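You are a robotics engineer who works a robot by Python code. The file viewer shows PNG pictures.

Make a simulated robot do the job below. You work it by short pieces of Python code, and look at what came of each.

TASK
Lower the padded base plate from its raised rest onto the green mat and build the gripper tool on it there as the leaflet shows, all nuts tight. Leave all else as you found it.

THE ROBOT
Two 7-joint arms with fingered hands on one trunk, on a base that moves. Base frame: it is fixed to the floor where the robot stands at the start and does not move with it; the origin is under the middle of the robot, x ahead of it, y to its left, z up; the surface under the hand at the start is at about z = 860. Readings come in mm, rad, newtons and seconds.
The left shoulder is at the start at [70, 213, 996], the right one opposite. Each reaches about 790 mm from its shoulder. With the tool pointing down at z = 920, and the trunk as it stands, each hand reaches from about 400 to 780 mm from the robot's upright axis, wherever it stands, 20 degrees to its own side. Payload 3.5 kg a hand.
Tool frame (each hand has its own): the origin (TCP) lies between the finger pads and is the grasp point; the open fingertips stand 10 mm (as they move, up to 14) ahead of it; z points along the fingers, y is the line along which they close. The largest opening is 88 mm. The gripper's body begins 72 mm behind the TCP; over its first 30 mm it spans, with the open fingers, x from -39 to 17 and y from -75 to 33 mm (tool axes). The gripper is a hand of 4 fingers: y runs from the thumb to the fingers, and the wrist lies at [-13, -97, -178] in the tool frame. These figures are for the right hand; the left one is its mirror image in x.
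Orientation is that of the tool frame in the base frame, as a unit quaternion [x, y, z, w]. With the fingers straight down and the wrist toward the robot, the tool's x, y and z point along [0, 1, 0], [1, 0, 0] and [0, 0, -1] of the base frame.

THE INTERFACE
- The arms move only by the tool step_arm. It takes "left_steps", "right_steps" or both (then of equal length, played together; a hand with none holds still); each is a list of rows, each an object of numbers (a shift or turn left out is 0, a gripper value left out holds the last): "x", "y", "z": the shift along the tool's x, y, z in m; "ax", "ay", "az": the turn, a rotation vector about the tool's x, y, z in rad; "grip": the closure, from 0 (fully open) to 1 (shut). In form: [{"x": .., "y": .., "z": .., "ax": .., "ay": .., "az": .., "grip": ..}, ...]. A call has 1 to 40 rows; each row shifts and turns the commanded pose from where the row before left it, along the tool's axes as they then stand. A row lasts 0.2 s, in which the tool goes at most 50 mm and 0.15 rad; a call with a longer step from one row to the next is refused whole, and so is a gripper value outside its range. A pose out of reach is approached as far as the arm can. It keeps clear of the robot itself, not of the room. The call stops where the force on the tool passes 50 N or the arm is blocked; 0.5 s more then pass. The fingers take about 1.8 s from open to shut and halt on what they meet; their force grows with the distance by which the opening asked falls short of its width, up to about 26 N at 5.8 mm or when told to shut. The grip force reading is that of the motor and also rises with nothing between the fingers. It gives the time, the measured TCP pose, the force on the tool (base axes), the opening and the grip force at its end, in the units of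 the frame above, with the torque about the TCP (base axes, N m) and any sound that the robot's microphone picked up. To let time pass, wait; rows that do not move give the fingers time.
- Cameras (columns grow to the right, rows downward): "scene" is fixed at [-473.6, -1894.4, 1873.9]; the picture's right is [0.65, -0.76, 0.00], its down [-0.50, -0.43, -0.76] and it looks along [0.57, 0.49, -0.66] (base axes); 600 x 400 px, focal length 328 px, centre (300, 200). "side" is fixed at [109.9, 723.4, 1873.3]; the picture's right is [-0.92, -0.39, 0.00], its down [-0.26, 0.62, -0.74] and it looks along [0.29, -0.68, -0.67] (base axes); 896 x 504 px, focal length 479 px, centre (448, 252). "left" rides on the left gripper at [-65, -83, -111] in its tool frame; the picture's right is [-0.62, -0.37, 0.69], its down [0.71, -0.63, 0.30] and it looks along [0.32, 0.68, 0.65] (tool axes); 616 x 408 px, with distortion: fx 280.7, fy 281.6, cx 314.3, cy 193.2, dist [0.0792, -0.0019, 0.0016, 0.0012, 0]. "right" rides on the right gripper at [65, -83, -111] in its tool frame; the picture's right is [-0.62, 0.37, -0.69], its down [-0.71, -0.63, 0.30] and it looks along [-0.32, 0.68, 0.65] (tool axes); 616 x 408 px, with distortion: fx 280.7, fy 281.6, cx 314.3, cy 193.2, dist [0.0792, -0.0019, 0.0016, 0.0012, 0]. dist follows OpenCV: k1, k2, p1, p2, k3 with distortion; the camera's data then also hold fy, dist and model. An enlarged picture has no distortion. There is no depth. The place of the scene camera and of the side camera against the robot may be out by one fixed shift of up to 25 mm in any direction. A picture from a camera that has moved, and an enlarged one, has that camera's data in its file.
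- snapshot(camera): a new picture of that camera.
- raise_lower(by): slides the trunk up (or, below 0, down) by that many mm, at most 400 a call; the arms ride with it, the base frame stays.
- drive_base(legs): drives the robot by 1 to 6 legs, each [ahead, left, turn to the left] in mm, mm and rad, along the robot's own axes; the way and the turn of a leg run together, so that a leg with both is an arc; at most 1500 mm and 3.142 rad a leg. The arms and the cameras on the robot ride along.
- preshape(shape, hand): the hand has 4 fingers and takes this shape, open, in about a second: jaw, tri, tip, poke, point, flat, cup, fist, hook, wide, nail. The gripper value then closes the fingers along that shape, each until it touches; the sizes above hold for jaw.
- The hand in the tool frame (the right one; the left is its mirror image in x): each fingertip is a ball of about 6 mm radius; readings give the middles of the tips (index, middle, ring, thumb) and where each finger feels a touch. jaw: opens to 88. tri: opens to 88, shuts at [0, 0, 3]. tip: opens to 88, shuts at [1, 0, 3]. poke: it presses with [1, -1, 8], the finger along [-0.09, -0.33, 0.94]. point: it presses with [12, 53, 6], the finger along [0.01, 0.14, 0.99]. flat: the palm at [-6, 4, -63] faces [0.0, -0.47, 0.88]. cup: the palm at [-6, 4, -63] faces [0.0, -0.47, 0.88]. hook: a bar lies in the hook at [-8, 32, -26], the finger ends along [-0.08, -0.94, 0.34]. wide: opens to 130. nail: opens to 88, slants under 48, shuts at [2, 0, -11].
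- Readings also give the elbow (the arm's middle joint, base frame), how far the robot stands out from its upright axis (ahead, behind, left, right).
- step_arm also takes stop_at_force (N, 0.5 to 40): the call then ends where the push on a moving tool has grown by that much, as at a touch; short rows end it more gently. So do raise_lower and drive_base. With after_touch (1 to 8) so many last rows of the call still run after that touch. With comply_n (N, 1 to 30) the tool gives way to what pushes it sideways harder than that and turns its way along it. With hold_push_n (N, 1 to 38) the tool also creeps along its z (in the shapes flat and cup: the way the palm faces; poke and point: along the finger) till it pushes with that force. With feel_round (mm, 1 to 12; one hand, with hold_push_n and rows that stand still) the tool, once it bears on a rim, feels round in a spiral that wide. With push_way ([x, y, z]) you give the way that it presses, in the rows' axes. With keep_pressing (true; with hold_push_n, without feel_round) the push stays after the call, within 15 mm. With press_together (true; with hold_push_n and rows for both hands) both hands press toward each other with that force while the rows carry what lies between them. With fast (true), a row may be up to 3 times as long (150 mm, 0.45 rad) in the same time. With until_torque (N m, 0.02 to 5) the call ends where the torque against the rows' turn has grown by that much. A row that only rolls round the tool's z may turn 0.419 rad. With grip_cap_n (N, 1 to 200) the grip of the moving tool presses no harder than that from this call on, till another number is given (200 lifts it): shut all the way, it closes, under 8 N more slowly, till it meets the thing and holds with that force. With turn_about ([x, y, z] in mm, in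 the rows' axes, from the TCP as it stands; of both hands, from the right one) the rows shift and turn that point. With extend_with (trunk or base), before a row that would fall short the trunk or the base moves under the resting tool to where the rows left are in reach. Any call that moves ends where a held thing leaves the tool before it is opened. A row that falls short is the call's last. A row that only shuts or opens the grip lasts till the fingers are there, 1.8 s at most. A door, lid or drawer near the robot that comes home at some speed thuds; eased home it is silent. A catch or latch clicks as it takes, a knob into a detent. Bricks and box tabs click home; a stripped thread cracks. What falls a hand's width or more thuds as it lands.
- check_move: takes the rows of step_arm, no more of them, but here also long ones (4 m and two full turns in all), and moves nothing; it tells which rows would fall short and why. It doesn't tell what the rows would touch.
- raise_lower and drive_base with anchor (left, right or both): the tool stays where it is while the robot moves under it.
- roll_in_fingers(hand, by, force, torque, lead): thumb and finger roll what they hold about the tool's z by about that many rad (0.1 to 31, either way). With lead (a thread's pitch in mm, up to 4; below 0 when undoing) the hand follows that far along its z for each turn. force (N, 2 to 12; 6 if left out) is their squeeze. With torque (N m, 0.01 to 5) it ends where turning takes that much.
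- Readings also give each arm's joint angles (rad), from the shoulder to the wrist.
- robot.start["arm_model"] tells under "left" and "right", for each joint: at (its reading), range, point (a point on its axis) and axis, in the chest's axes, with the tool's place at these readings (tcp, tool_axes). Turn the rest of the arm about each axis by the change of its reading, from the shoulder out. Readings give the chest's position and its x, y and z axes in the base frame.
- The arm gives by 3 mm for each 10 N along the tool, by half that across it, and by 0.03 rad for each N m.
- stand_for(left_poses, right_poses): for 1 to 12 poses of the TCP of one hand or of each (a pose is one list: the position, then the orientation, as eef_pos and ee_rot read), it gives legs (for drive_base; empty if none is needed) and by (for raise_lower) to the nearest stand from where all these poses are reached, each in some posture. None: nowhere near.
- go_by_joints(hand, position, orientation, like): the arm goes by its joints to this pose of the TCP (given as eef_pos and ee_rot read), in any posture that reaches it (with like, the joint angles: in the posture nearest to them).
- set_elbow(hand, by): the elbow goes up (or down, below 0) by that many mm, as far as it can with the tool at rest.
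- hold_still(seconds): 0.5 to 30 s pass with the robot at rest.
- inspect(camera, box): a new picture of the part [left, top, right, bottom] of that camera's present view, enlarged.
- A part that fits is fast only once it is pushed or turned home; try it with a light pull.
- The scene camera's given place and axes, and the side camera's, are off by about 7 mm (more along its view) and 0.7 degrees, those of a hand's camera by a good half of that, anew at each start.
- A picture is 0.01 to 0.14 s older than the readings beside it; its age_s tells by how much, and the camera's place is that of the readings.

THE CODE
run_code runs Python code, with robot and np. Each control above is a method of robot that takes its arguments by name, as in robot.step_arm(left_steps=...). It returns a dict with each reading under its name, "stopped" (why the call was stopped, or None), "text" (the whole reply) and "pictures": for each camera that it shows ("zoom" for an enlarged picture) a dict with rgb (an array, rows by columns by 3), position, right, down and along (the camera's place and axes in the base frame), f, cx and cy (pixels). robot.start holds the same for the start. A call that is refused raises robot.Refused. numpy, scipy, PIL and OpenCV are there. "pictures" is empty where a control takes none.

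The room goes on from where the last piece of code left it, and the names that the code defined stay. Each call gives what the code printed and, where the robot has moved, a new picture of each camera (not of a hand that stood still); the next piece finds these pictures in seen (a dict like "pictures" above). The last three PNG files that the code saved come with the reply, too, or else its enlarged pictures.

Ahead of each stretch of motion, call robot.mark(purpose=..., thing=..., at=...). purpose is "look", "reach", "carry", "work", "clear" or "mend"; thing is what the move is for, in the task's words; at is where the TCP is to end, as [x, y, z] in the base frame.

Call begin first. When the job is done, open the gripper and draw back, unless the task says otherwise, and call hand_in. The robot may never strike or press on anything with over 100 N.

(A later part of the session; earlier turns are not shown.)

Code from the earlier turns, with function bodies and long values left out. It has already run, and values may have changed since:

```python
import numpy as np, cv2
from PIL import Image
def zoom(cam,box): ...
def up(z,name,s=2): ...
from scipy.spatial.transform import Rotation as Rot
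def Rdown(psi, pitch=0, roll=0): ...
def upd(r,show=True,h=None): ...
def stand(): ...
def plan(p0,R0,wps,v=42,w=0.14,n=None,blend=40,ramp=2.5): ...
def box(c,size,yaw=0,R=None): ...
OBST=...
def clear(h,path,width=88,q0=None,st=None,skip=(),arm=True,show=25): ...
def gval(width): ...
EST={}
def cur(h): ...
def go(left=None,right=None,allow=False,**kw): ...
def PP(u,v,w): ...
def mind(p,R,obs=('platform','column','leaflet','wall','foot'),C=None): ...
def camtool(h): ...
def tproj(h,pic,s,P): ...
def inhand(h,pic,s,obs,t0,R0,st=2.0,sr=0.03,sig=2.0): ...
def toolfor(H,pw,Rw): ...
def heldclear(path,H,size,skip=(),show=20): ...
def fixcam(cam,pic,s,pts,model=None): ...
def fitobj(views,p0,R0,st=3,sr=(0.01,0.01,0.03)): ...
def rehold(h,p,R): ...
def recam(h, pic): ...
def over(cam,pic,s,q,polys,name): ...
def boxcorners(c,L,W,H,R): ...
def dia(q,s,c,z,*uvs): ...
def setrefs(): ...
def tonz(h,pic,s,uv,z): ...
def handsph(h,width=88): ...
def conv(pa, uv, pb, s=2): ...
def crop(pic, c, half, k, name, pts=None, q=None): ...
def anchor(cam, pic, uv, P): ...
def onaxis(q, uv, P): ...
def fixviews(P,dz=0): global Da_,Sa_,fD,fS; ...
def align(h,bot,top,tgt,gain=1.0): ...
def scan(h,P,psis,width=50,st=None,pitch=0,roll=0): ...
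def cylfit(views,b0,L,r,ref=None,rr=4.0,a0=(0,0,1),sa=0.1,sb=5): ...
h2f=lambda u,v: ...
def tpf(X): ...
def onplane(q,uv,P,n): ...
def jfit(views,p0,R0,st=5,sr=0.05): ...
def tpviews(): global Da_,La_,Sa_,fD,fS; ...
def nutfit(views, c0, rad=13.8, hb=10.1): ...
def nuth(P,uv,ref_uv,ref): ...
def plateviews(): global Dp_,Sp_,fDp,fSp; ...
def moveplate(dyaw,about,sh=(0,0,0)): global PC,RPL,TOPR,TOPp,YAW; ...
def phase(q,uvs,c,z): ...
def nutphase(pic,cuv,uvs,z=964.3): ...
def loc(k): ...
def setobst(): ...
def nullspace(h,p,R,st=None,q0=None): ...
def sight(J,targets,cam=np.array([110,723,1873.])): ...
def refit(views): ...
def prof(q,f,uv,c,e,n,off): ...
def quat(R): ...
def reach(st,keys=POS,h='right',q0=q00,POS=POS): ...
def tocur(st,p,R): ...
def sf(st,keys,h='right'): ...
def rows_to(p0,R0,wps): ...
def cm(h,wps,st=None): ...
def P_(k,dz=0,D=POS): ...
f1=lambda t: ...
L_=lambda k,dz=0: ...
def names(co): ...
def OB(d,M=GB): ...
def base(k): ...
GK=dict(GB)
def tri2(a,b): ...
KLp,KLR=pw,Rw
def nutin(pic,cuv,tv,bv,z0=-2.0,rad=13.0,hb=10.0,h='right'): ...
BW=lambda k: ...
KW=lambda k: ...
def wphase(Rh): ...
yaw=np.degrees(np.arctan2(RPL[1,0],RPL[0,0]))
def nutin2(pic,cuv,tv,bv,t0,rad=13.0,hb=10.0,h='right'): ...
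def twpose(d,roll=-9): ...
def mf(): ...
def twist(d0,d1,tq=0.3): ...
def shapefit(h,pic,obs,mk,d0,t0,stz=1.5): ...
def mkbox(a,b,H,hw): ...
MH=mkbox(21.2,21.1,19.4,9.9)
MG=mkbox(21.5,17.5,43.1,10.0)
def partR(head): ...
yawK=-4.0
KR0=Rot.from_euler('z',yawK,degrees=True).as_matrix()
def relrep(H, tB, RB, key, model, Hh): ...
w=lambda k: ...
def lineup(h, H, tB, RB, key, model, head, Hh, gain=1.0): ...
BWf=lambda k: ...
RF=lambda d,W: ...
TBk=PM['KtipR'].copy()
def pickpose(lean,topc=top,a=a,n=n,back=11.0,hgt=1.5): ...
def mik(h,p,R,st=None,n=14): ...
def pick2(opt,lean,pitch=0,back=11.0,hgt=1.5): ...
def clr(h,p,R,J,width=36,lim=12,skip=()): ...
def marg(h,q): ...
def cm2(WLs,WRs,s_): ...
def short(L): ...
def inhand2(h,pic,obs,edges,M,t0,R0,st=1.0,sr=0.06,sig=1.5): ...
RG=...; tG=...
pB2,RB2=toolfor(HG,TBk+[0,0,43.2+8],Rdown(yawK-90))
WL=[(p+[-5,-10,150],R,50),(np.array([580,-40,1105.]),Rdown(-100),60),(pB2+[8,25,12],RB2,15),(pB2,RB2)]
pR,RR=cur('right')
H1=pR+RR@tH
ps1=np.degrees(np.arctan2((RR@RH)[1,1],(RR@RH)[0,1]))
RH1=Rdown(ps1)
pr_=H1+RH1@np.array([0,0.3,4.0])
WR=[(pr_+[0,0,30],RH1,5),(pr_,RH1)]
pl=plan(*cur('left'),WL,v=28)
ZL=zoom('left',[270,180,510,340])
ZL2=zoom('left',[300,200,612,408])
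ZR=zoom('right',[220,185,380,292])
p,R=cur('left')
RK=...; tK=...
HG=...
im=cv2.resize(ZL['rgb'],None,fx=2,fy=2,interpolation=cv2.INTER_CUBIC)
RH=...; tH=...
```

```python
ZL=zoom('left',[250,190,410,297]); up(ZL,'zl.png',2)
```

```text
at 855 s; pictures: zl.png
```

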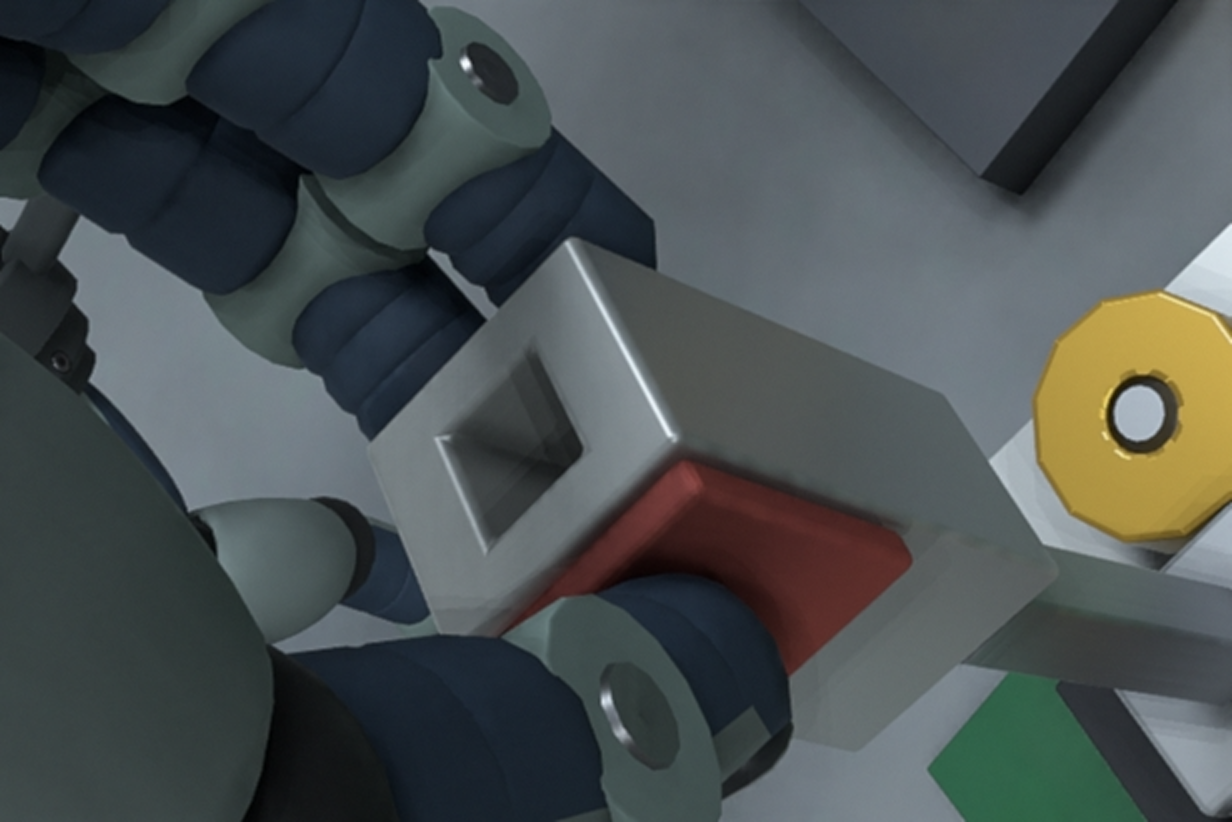

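```python
HG=inhand2('left',ZL,{'tmp':(569,235),'tmm':(678,438),'tpp':(364,449),'bmp':(944,393),'bmm':(1061,571),'bpm':(857,753),'hmp':(536,338),'hpp':(434,438),'hpm':(486,555),'hmm':(591,451)},[],MG,HG[0],HG[1],st=0.7,sr=0.04)
relrep(HG,tK,RK,'tipR',GK,43.1)
FA=lineup('left',HG,tK,RK,'tipR',GK,-90,43.1)
print(FA(0)[0]-cur('left')[0],FA(0)[1][:,2])
print(f1(cm('left',[FA(3),FA(-20),FA(-56)])))
robot.mark(purpose='carry',thing='second straight finger onto the right post of the black gripper block',at=list(FA(-52)[0].round(1)))
go(left=[FA(3.5)],v=3,w=0.04)
r=go(left=[FA(-14)],v=2.5,stop_at_force=2.5,allow=True)
ZL2=zoom('left',[300,200,612,408]); up(ZL2,'zl2.png',2)
ZL=zoom('left',[250,190,410,297]); up(ZL,'zl.png',2)
```

```text
inhand t [-0.3  0.6 -5.7] rot [ 0.3 -0.  -0.6] res px [ 0. -0. -0. -0.  1.  1. -1. -1.  1.  1. -1.  0. -3. -3.  2. -2.  1.  1.
 -0.  2.]
bottom [-1.65  0.89  3.86] top [-3.5  -1.02 46.88] part y heading -91.73 axis [-0.043 -0.044  0.998]
[ 3.16941445  0.74010186 -3.82289707] [-0.01767041 -0.04086538 -0.9990084 ]
every row is in reach
t=856.3 stopped=None
  left p=[ 518.2 -172.6 1080.6] psi=-93.4 zdir=[-0.013 -0.042 -0.999] F=[1.0, -0.2, -0.2] M=[0.01, -0.01, -0.02] w=18.6 gf=9.0
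  > left_touch: [[-7.9, 10.1, 2.1], [7.1, 10.7, 2.6], -, [0.4, -11.1, 2.7]]
  > left joints allow a turn about the tool's z of: [1.396, -1.92]
t=858.3 stopped=stopped in row 8 (left hand): the force on the tool changed by as much as was asked; the commanded pose now lies on the row's line, as far along as the tool got
  left p=[ 518.  -172.7 1068.8] psi=-93.4 zdir=[-0.013 -0.042 -0.999] F=[-0.4, 0.0, -0.2] M=[-0.04, -0.02, 0.02] w=16.6 gf=9.0
  > left_touch: [[-6.7, 10.1, 2.8], [5.9, 9.5, 6.4], -, [0.0, -11.1, 1.2]]
  > left joints allow a turn about the tool's z of: [1.396, -1.92]
  > stopped in row 8 (left hand): the force on the tool changed by as much as was asked; the commanded pose now lies on the row's line, as far along as the tool got
  est reset [-0.7 -0.8  7.2]
at 858 s; pictures: scene, left, side, zl2.png, zl.png
```

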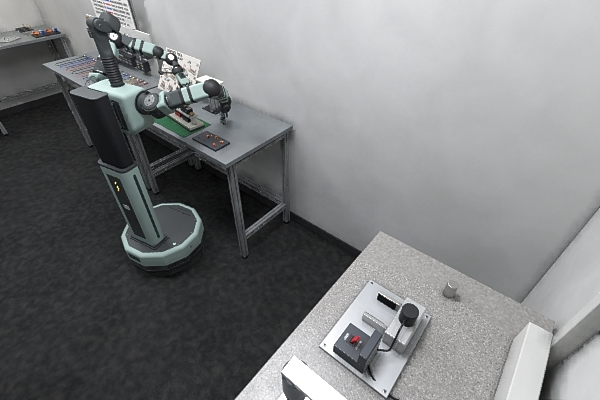

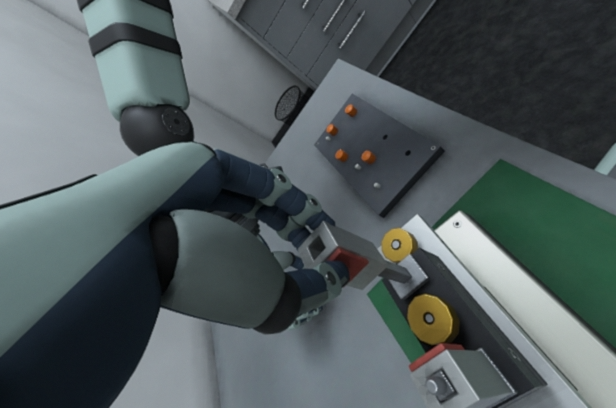

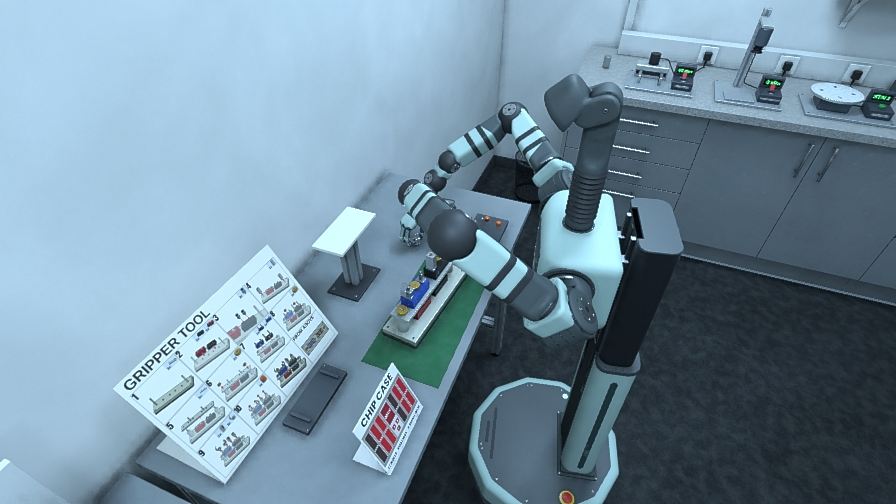

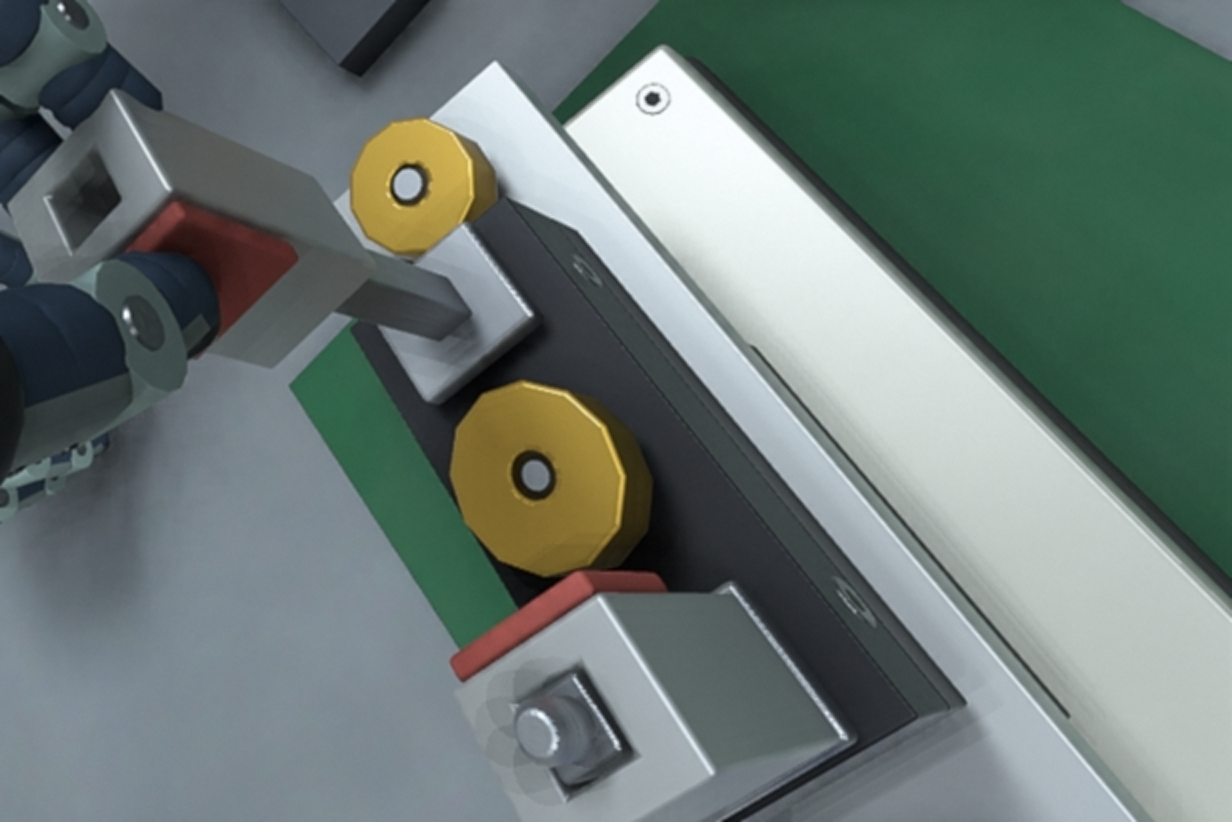

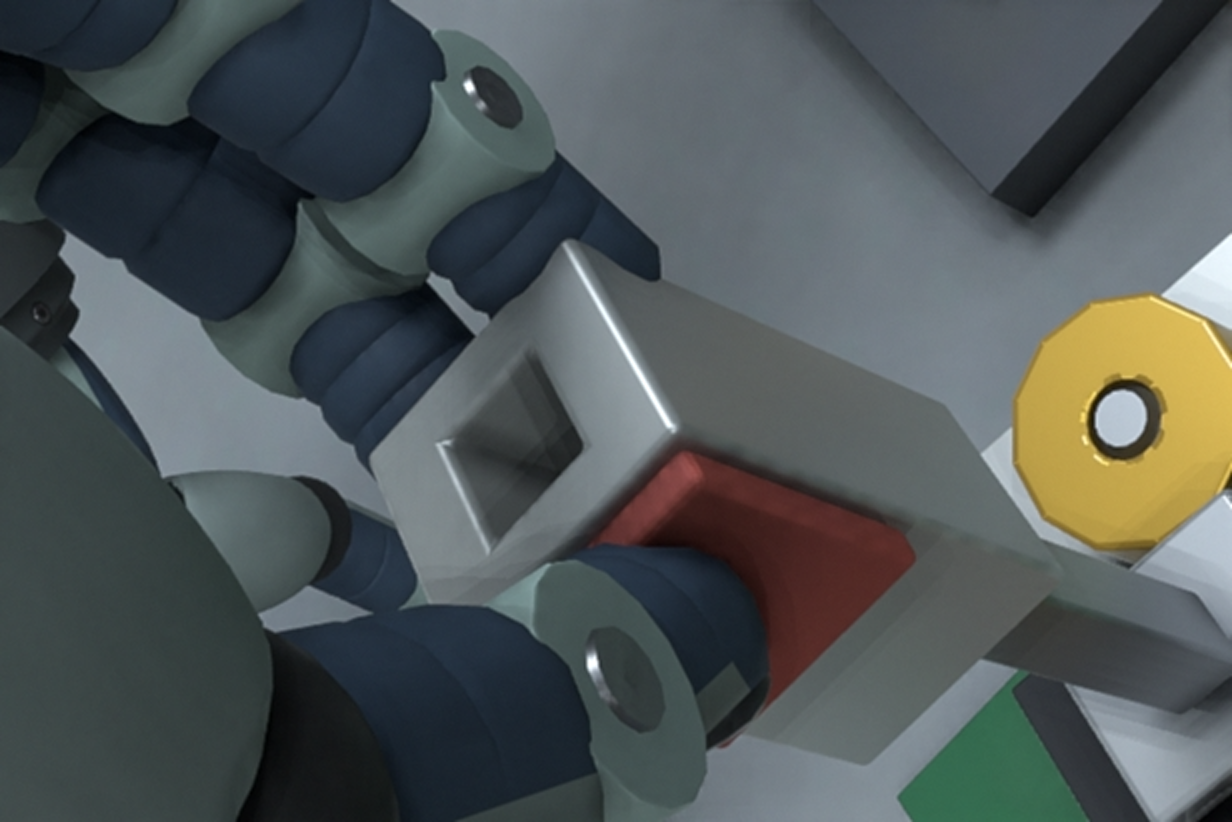

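```python
p,R=cur('left')
tK,RK=inhand('left',ZL2,2,OB({'tNR':(503,197),'bNR':(577,229),'tNL':(917,717),'bNL':(968,704),'tFR':(349,329),'scrL':(853,601),'nut':(535,475),'tipL':(538,732)},GK),R.T@(KLp+[2.4,0.7,1.9]-p),R.T@KR0,st=3,sr=0.012,sig=1.5)
HG=inhand2('left',ZL,{'tmp':(566,237),'tmm':(678,431),'tpp':(367,460),'bmp':(946,403),'bmm':(1064,571),'bpm':(864,767),'hmp':(535,340),'hpp':(437,443),'hpm':(490,555),'hmm':(591,448)},[],MG,HG[0],HG[1],st=0.7,sr=0.04)
relrep(HG,tK,RK,'tipR',GK,43.1)
```

```text
inhand t [  0.6 -33.7  85.6] rot [ 0.2  0.1 -0.4] res px [ 1. -2. -0.  1.  1. -0.  0. -0. -1. -0. -2. -1.  1.  2. -0. -0.]
inhand t [ 0.   0.9 -5. ] rot [ 1.1  0.2 -2.3] res px [ 1.  0. -1. -1.  0. -0. -3. -1.  2.  4.  1. -2. -3. -2.  1. -1.  1.  2.
  1.  1.]
bottom [ 0.8   1.33 -7.34] top [ 0.64  0.59 35.75] part y heading -87.35 axis [-0.004 -0.017  1.   ]
at 858 s; pictures: none, as the robot has not moved
```

```python
FA=lineup('left',HG,tK,RK,'tipR',GK,-89.3,43.1)
print(FA(-7)[0]-cur('left')[0])
go(left=[FA(-6.6)],v=1,w=0.02)
r=go(left=[FA(-18)],v=2,stop_at_force=2.5,allow=True)
ZL2=zoom('left',[300,200,612,408]); up(ZL2,'zl2.png',2)
ZL=zoom('left',[250,190,410,297]); up(ZL,'zl.png',2)
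```

```text
[-0.62555285 -0.54938015  0.33293466]
t=859.3 stopped=None
  left p=[ 517.8 -173.  1069.3] psi=-95.4 zdir=[-0.025 -0.053 -0.998] F=[-0.1, 0.2, -0.5] M=[0.04, 0.0, 0.0] w=14.0 gf=9.1
  > left_touch: [[-7.2, 10.0, 3.1], [4.7, 10.0, 6.4], -, [0.4, -10.9, 2.1]]
  > left joints allow a turn about the tool's z of: [1.396, -1.92]
t=861.0 stopped=None
  left p=[ 516.9 -174.  1056.6] psi=-95.2 zdir=[-0.025 -0.055 -0.998] F=[-0.2, -0.2, -0.8] M=[-0.02, 0.02, 0.02] w=14.0 gf=8.8
  > left_touch: [[-7.1, 10.2, 2.7], [5.3, 8.9, 8.5], -, [0.0, -11.6, 1.2]]
  > left joints allow a turn about the tool's z of: [1.396, -1.92]
at 861 s; pictures: scene, left, side, zl2.png, zl.png
```

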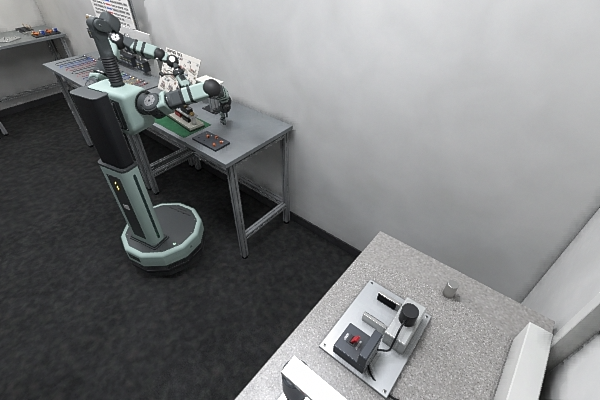

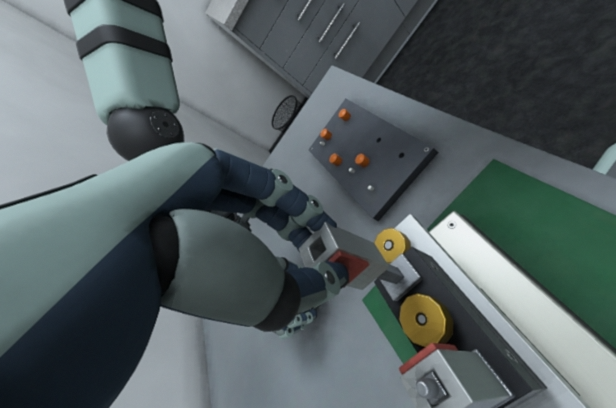

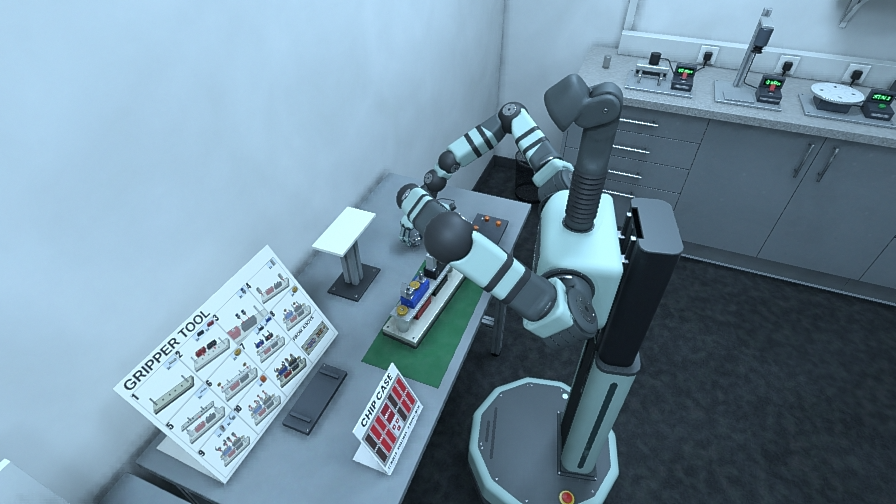

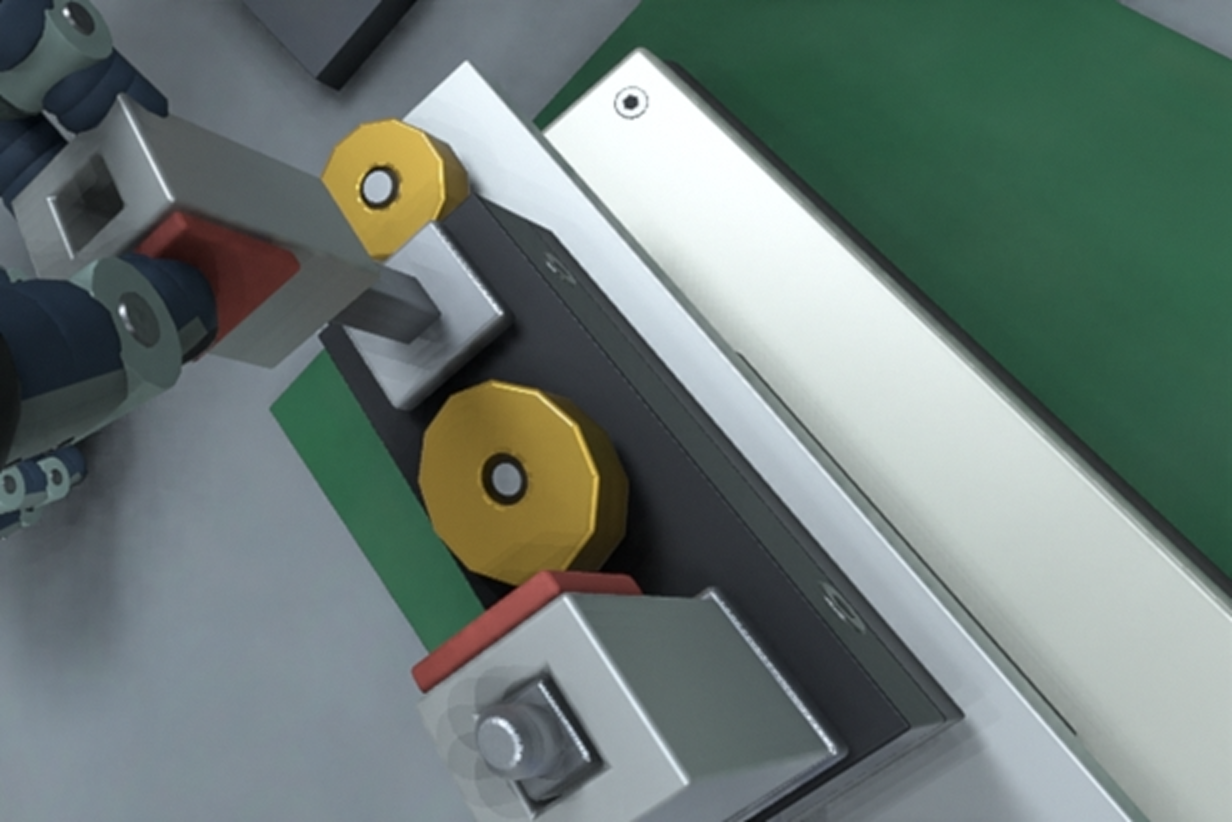

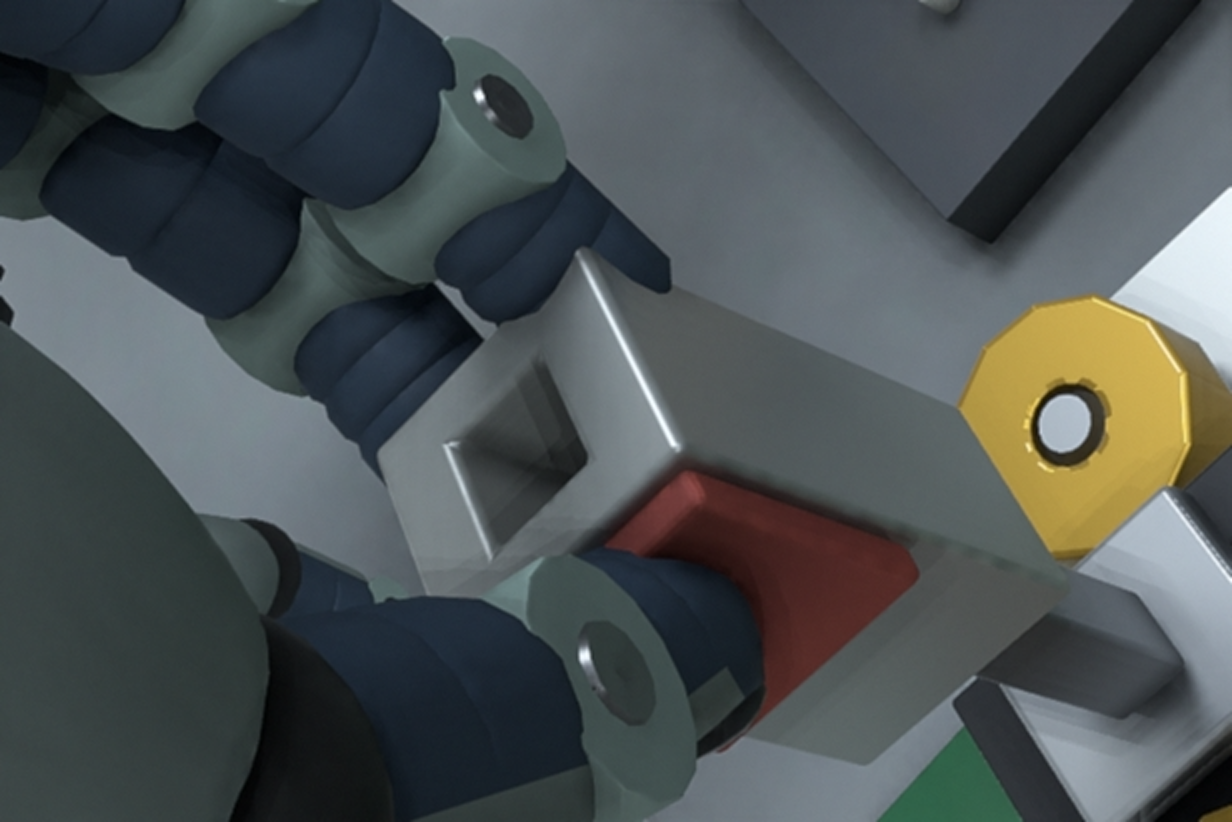

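```python
r=go(left=[FA(-55)],v=4,stop_at_force=3,allow=True)
ZL2=zoom('left',[270,180,510,340]); up(ZL2,'zl2.png',2)
fixviews(TBk,-35); up(ZL2,'zl2.png',2)
```

```text
t=863.8 stopped=stopped in row 11 (left hand): the force on the tool changed by as much as was asked; the commanded pose now lies on the row's line, as far along as the tool got
  left p=[ 516.7 -173.9 1024.7] psi=-95.4 zdir=[-0.025 -0.053 -0.998] F=[0.5, 0.7, 0.1] M=[0.02, -0.01, 0.02] w=14.0 gf=8.3
  > left_touch: [[-7.3, 10.3, 3.5], [4.8, 9.0, 7.7], -, [-0.4, -11.0, 1.9]]
  > left joints allow a turn about the tool's z of: [1.396, -1.745]
  > stopped in row 11 (left hand): the force on the tool changed by as much as was asked; the commanded pose now lies on the row's line, as far along as the tool got
  est reset [-0.7 -0.7  3.6]
at 864 s; pictures: scene, left, side, s.png, d.png, zl2.png
```

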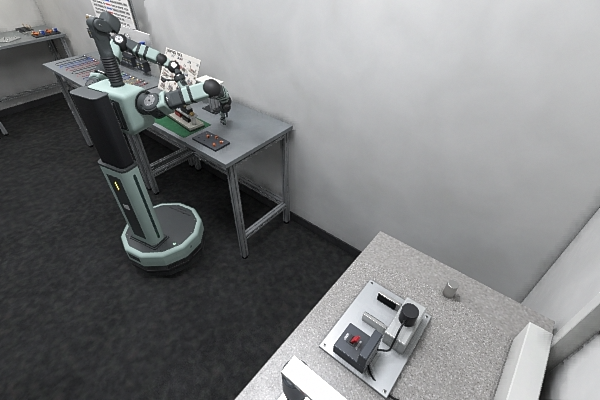

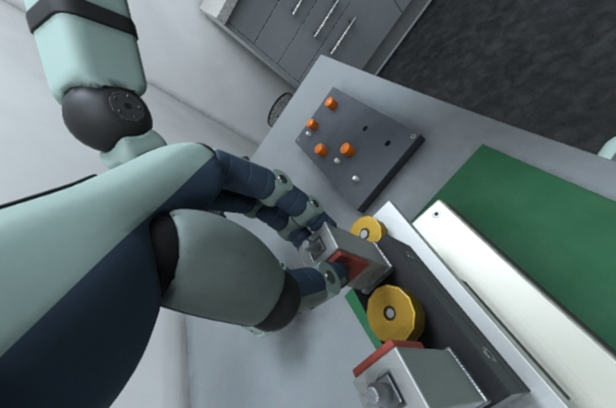

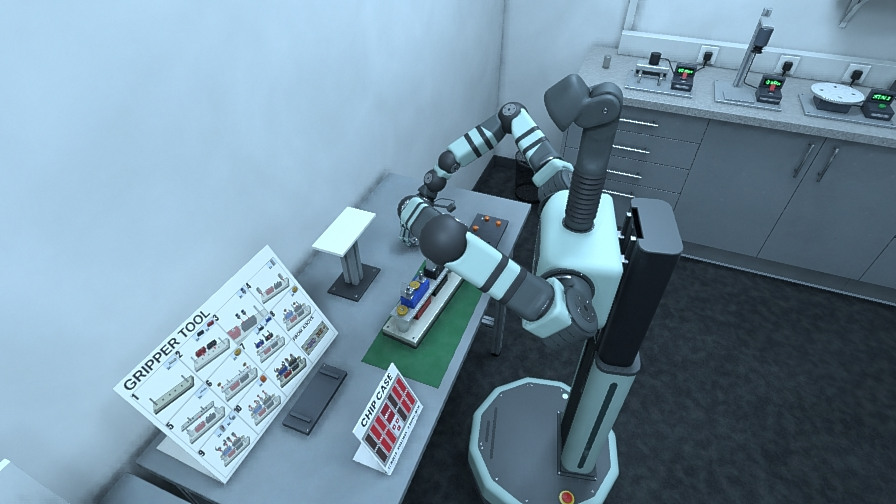

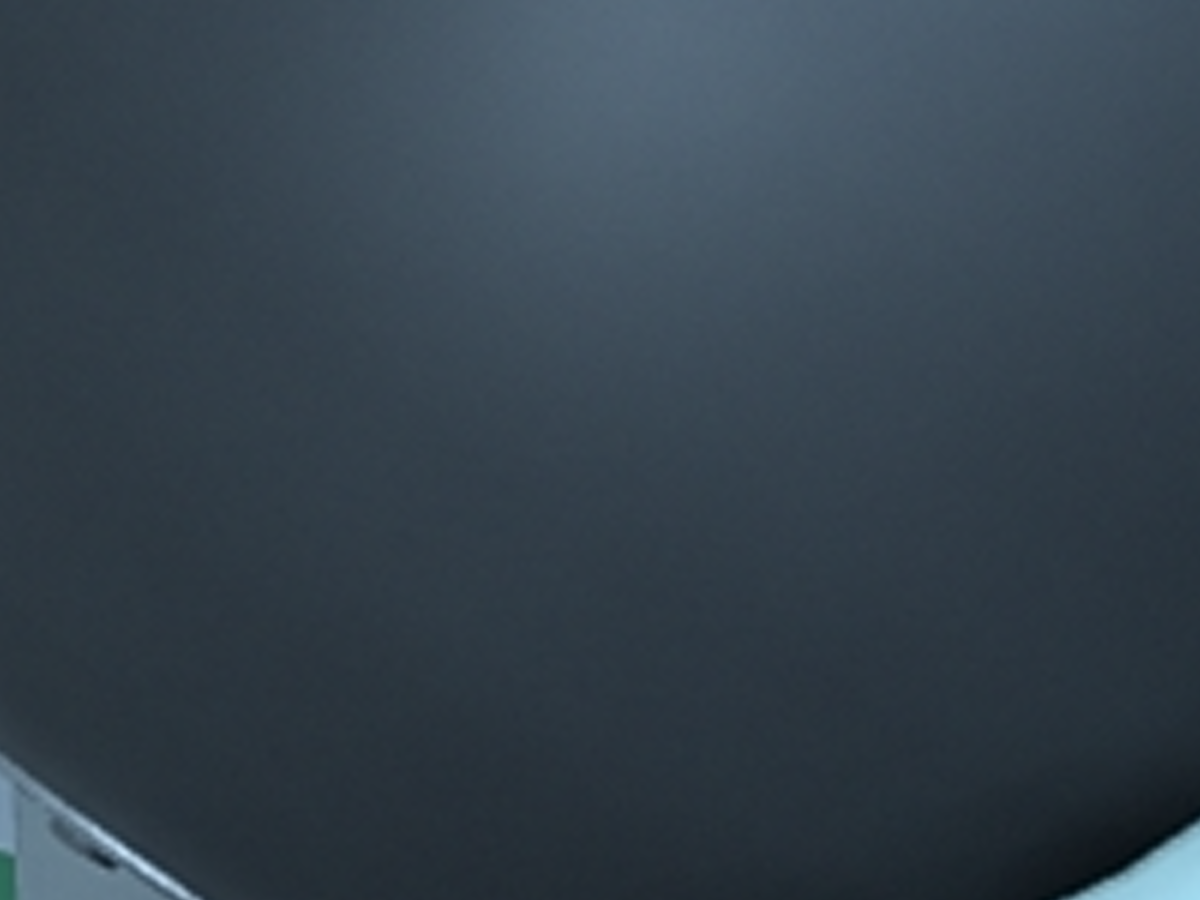

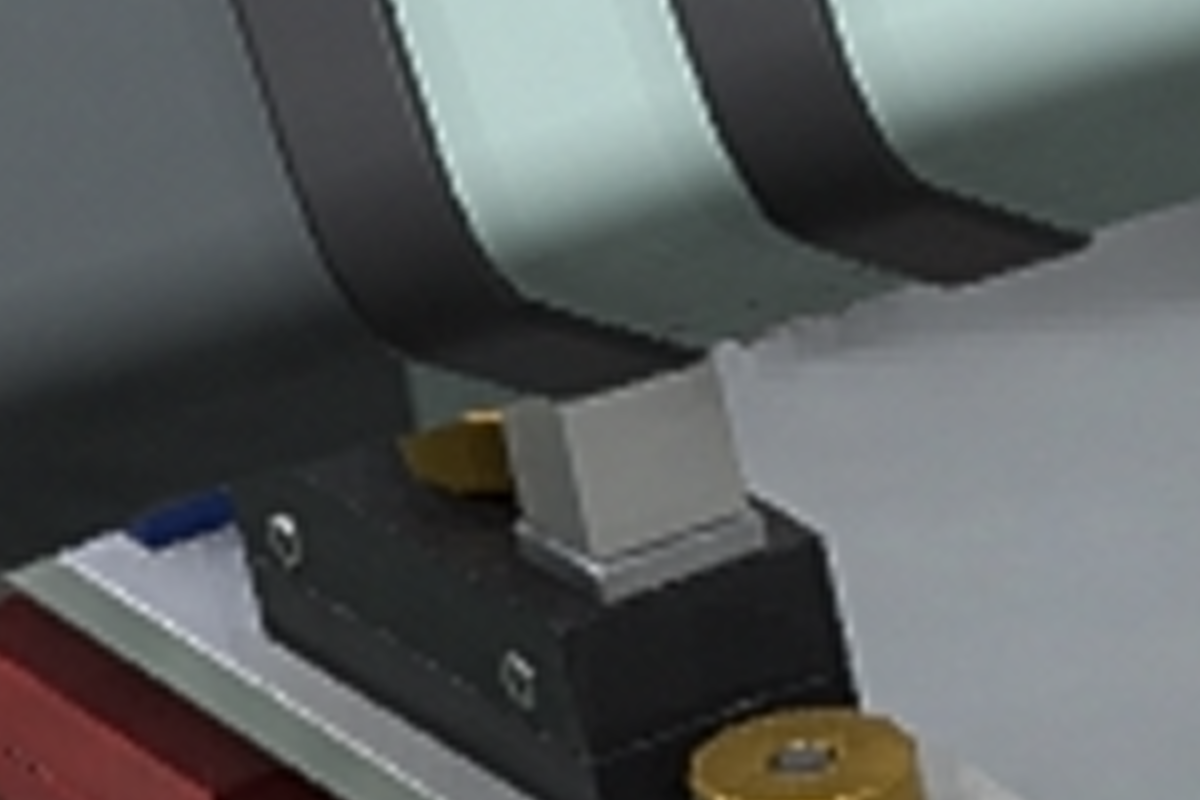

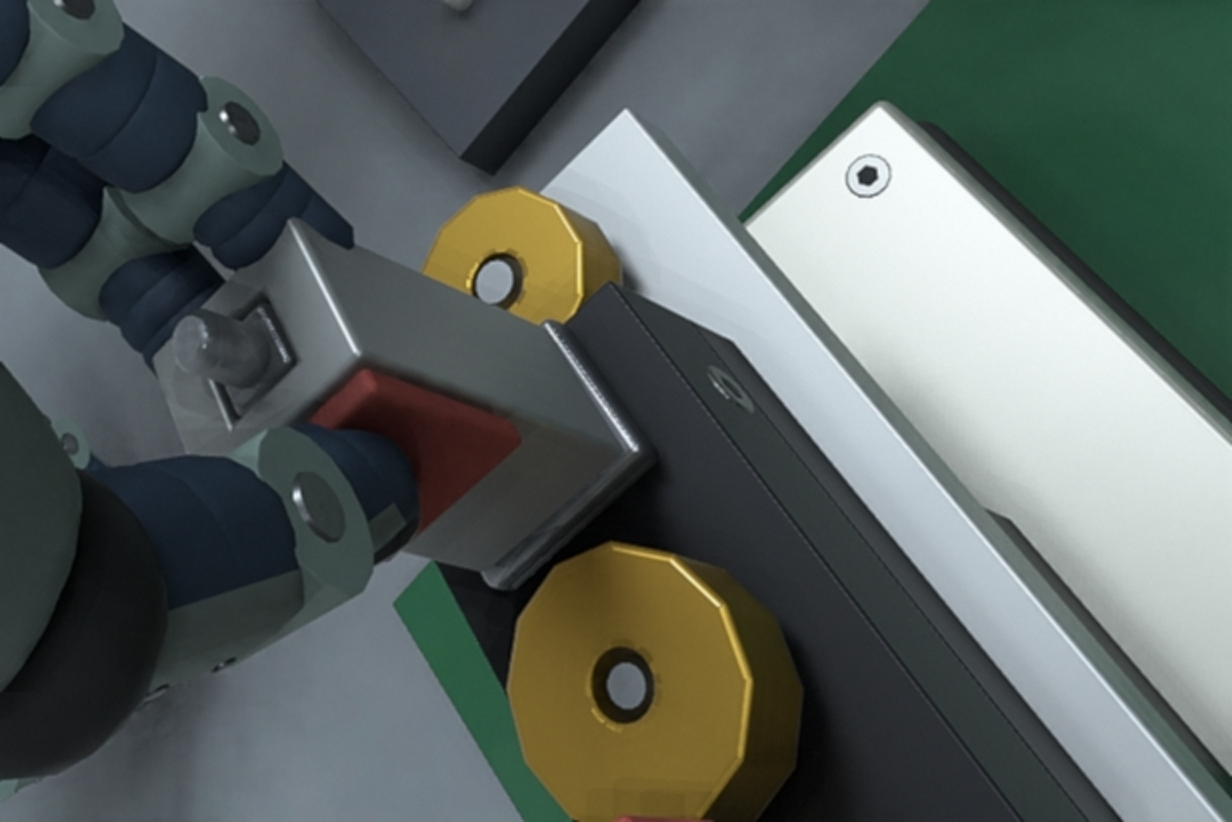

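```python
pL,RL=cur('left'); pR,RR=cur('right')
robot.mark(purpose='clear',thing='second straight finger on the black gripper block (right hand grips the second hook finger)',at=[470,450,1060])
r=upd(robot.step_arm(left_steps=[dict(grip=gval(31)),dict(grip=gval(31))],right_steps=[dict(z=0.0014),dict(grip=gval(10))],grip_cap_n=10))
EST['right']=(pR+RR@[0,0,1.4],RR)
OBST['sB']=box(PP(0.3,-87.8,115.5),(21.5,20.5,43),yaw); OBST.pop('h1',None)
ZR=zoom('right',[220,185,380,292]); up(ZR,'zr.png',2)
```

```text
t=865.3 stopped=None
  left p=[ 516.5 -174.  1024.7] psi=-95.4 zdir=[-0.025 -0.053 -0.998] F=[-0.4, 0.1, 0.4] M=[0.02, -0.01, 0.0] w=31.5 gf=0.0
  right p=[ 667.3 -299.6  876.5] psi=61.6 zdir=[-0.003  0.011 -1.   ] F=[0.1, -0.4, 0.5] M=[0.01, 0.0, 0.0] w=17.7 gf=10.2
  > right_touch: [[8.0, 9.8, 2.7], [-6.7, 10.2, 2.3], -, [-0.1, -12.1, 2.4]]
  > left joints allow a turn about the tool's z of: [1.396, -1.92]
  > right joints allow a turn about the tool's z of: [1.571, -2.967]
at 865 s; pictures: scene, right, left, side, zr.png
```

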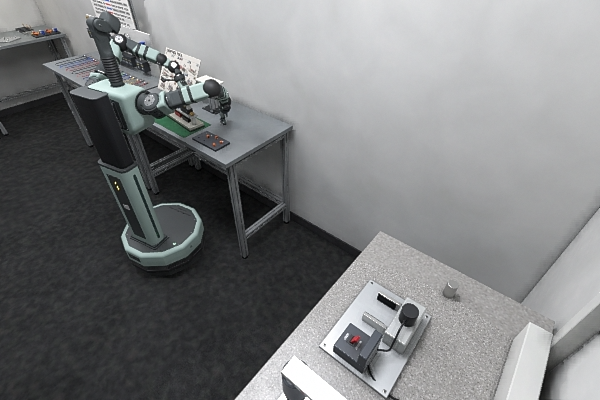

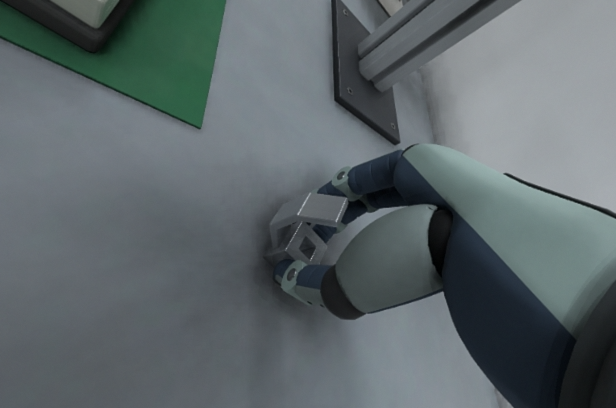

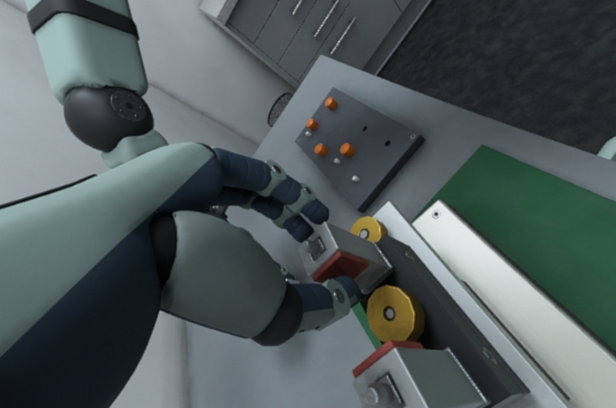

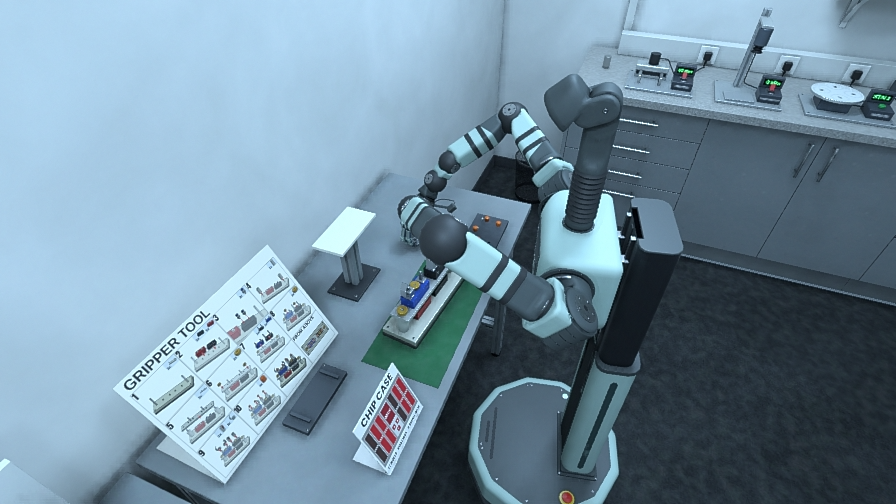

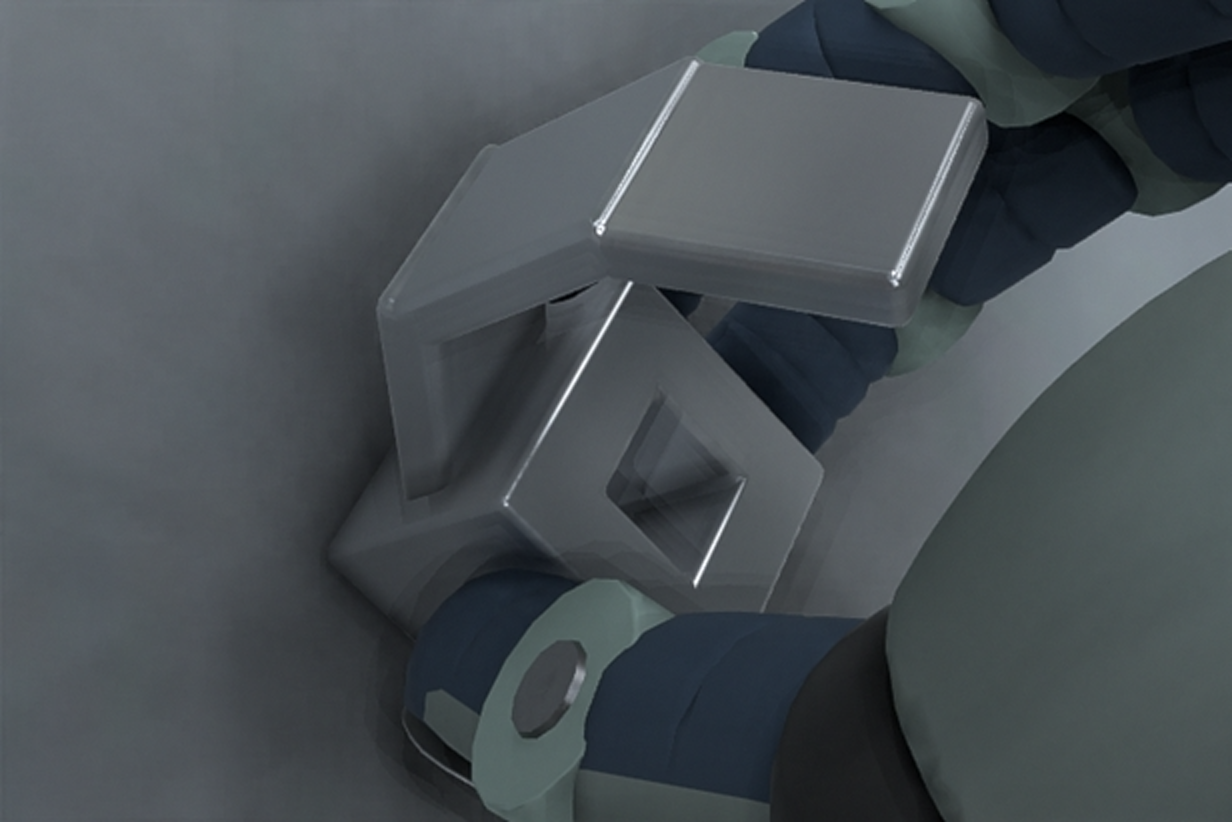

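```python
HH=inhand2('right',ZR,{'tpm':(504,505),'tmp':(827,470),'bpm':(324,555),'hpp':(660,386),'hmp':(747,476),'hmm':(695,592),'kneeM':(599,230),'tipM':(895,281)},[],MH,np.array([0,-1,-4.4]),np.eye(3),st=1.5,sr=0.02)
pL,RL=cur('left'); pR,RR=cur('right')
robot.mark(purpose='carry',thing='second hook finger to the right post of the blue gripper block (left hand draws back)',at=list(PP(0,26.6,145).round(1)))
go(left=[(pL+[0,0,62],RL)],right=[(pR+[0,0,10],RR,4),(pR+[0,0,35],RR)],v=18)
ZR=zoom('right',[220,185,380,292]); up(ZR,'zr.png',2)
```

```text
inhand t [-0.6 -2.  -4.1] rot [ 0.6 -0.7  0.4] res px [-1. -2. -1.  1.  1.  1. -2. -3.  2.  2.  0. -0. -1.  0.  1.  1.]
t=866.8 stopped=None
  left p=[ 519.4 -173.2 1087.6] psi=-95.2 zdir=[-0.024 -0.053 -0.998] F=[0.0, -0.1, -0.2] M=[-0.02, 0.01, 0.0] w=31.8 gf=0.0
  right p=[ 668.2 -299.4  911.4] psi=61.6 zdir=[ 0.     0.008 -1.   ] F=[1.1, 1.1, -0.3] M=[0.0, 0.0, 0.03] w=17.3 gf=9.6
  > right_touch: [[9.0, 10.3, 2.9], [-7.7, 9.2, 2.9], -, [0.2, -11.7, 2.1]]
  > left joints allow a turn about the tool's z of: [1.571, -2.094]
  > right joints allow a turn about the tool's z of: [1.396, -2.967]
at 867 s; pictures: scene, right, left, side, zr.png
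```

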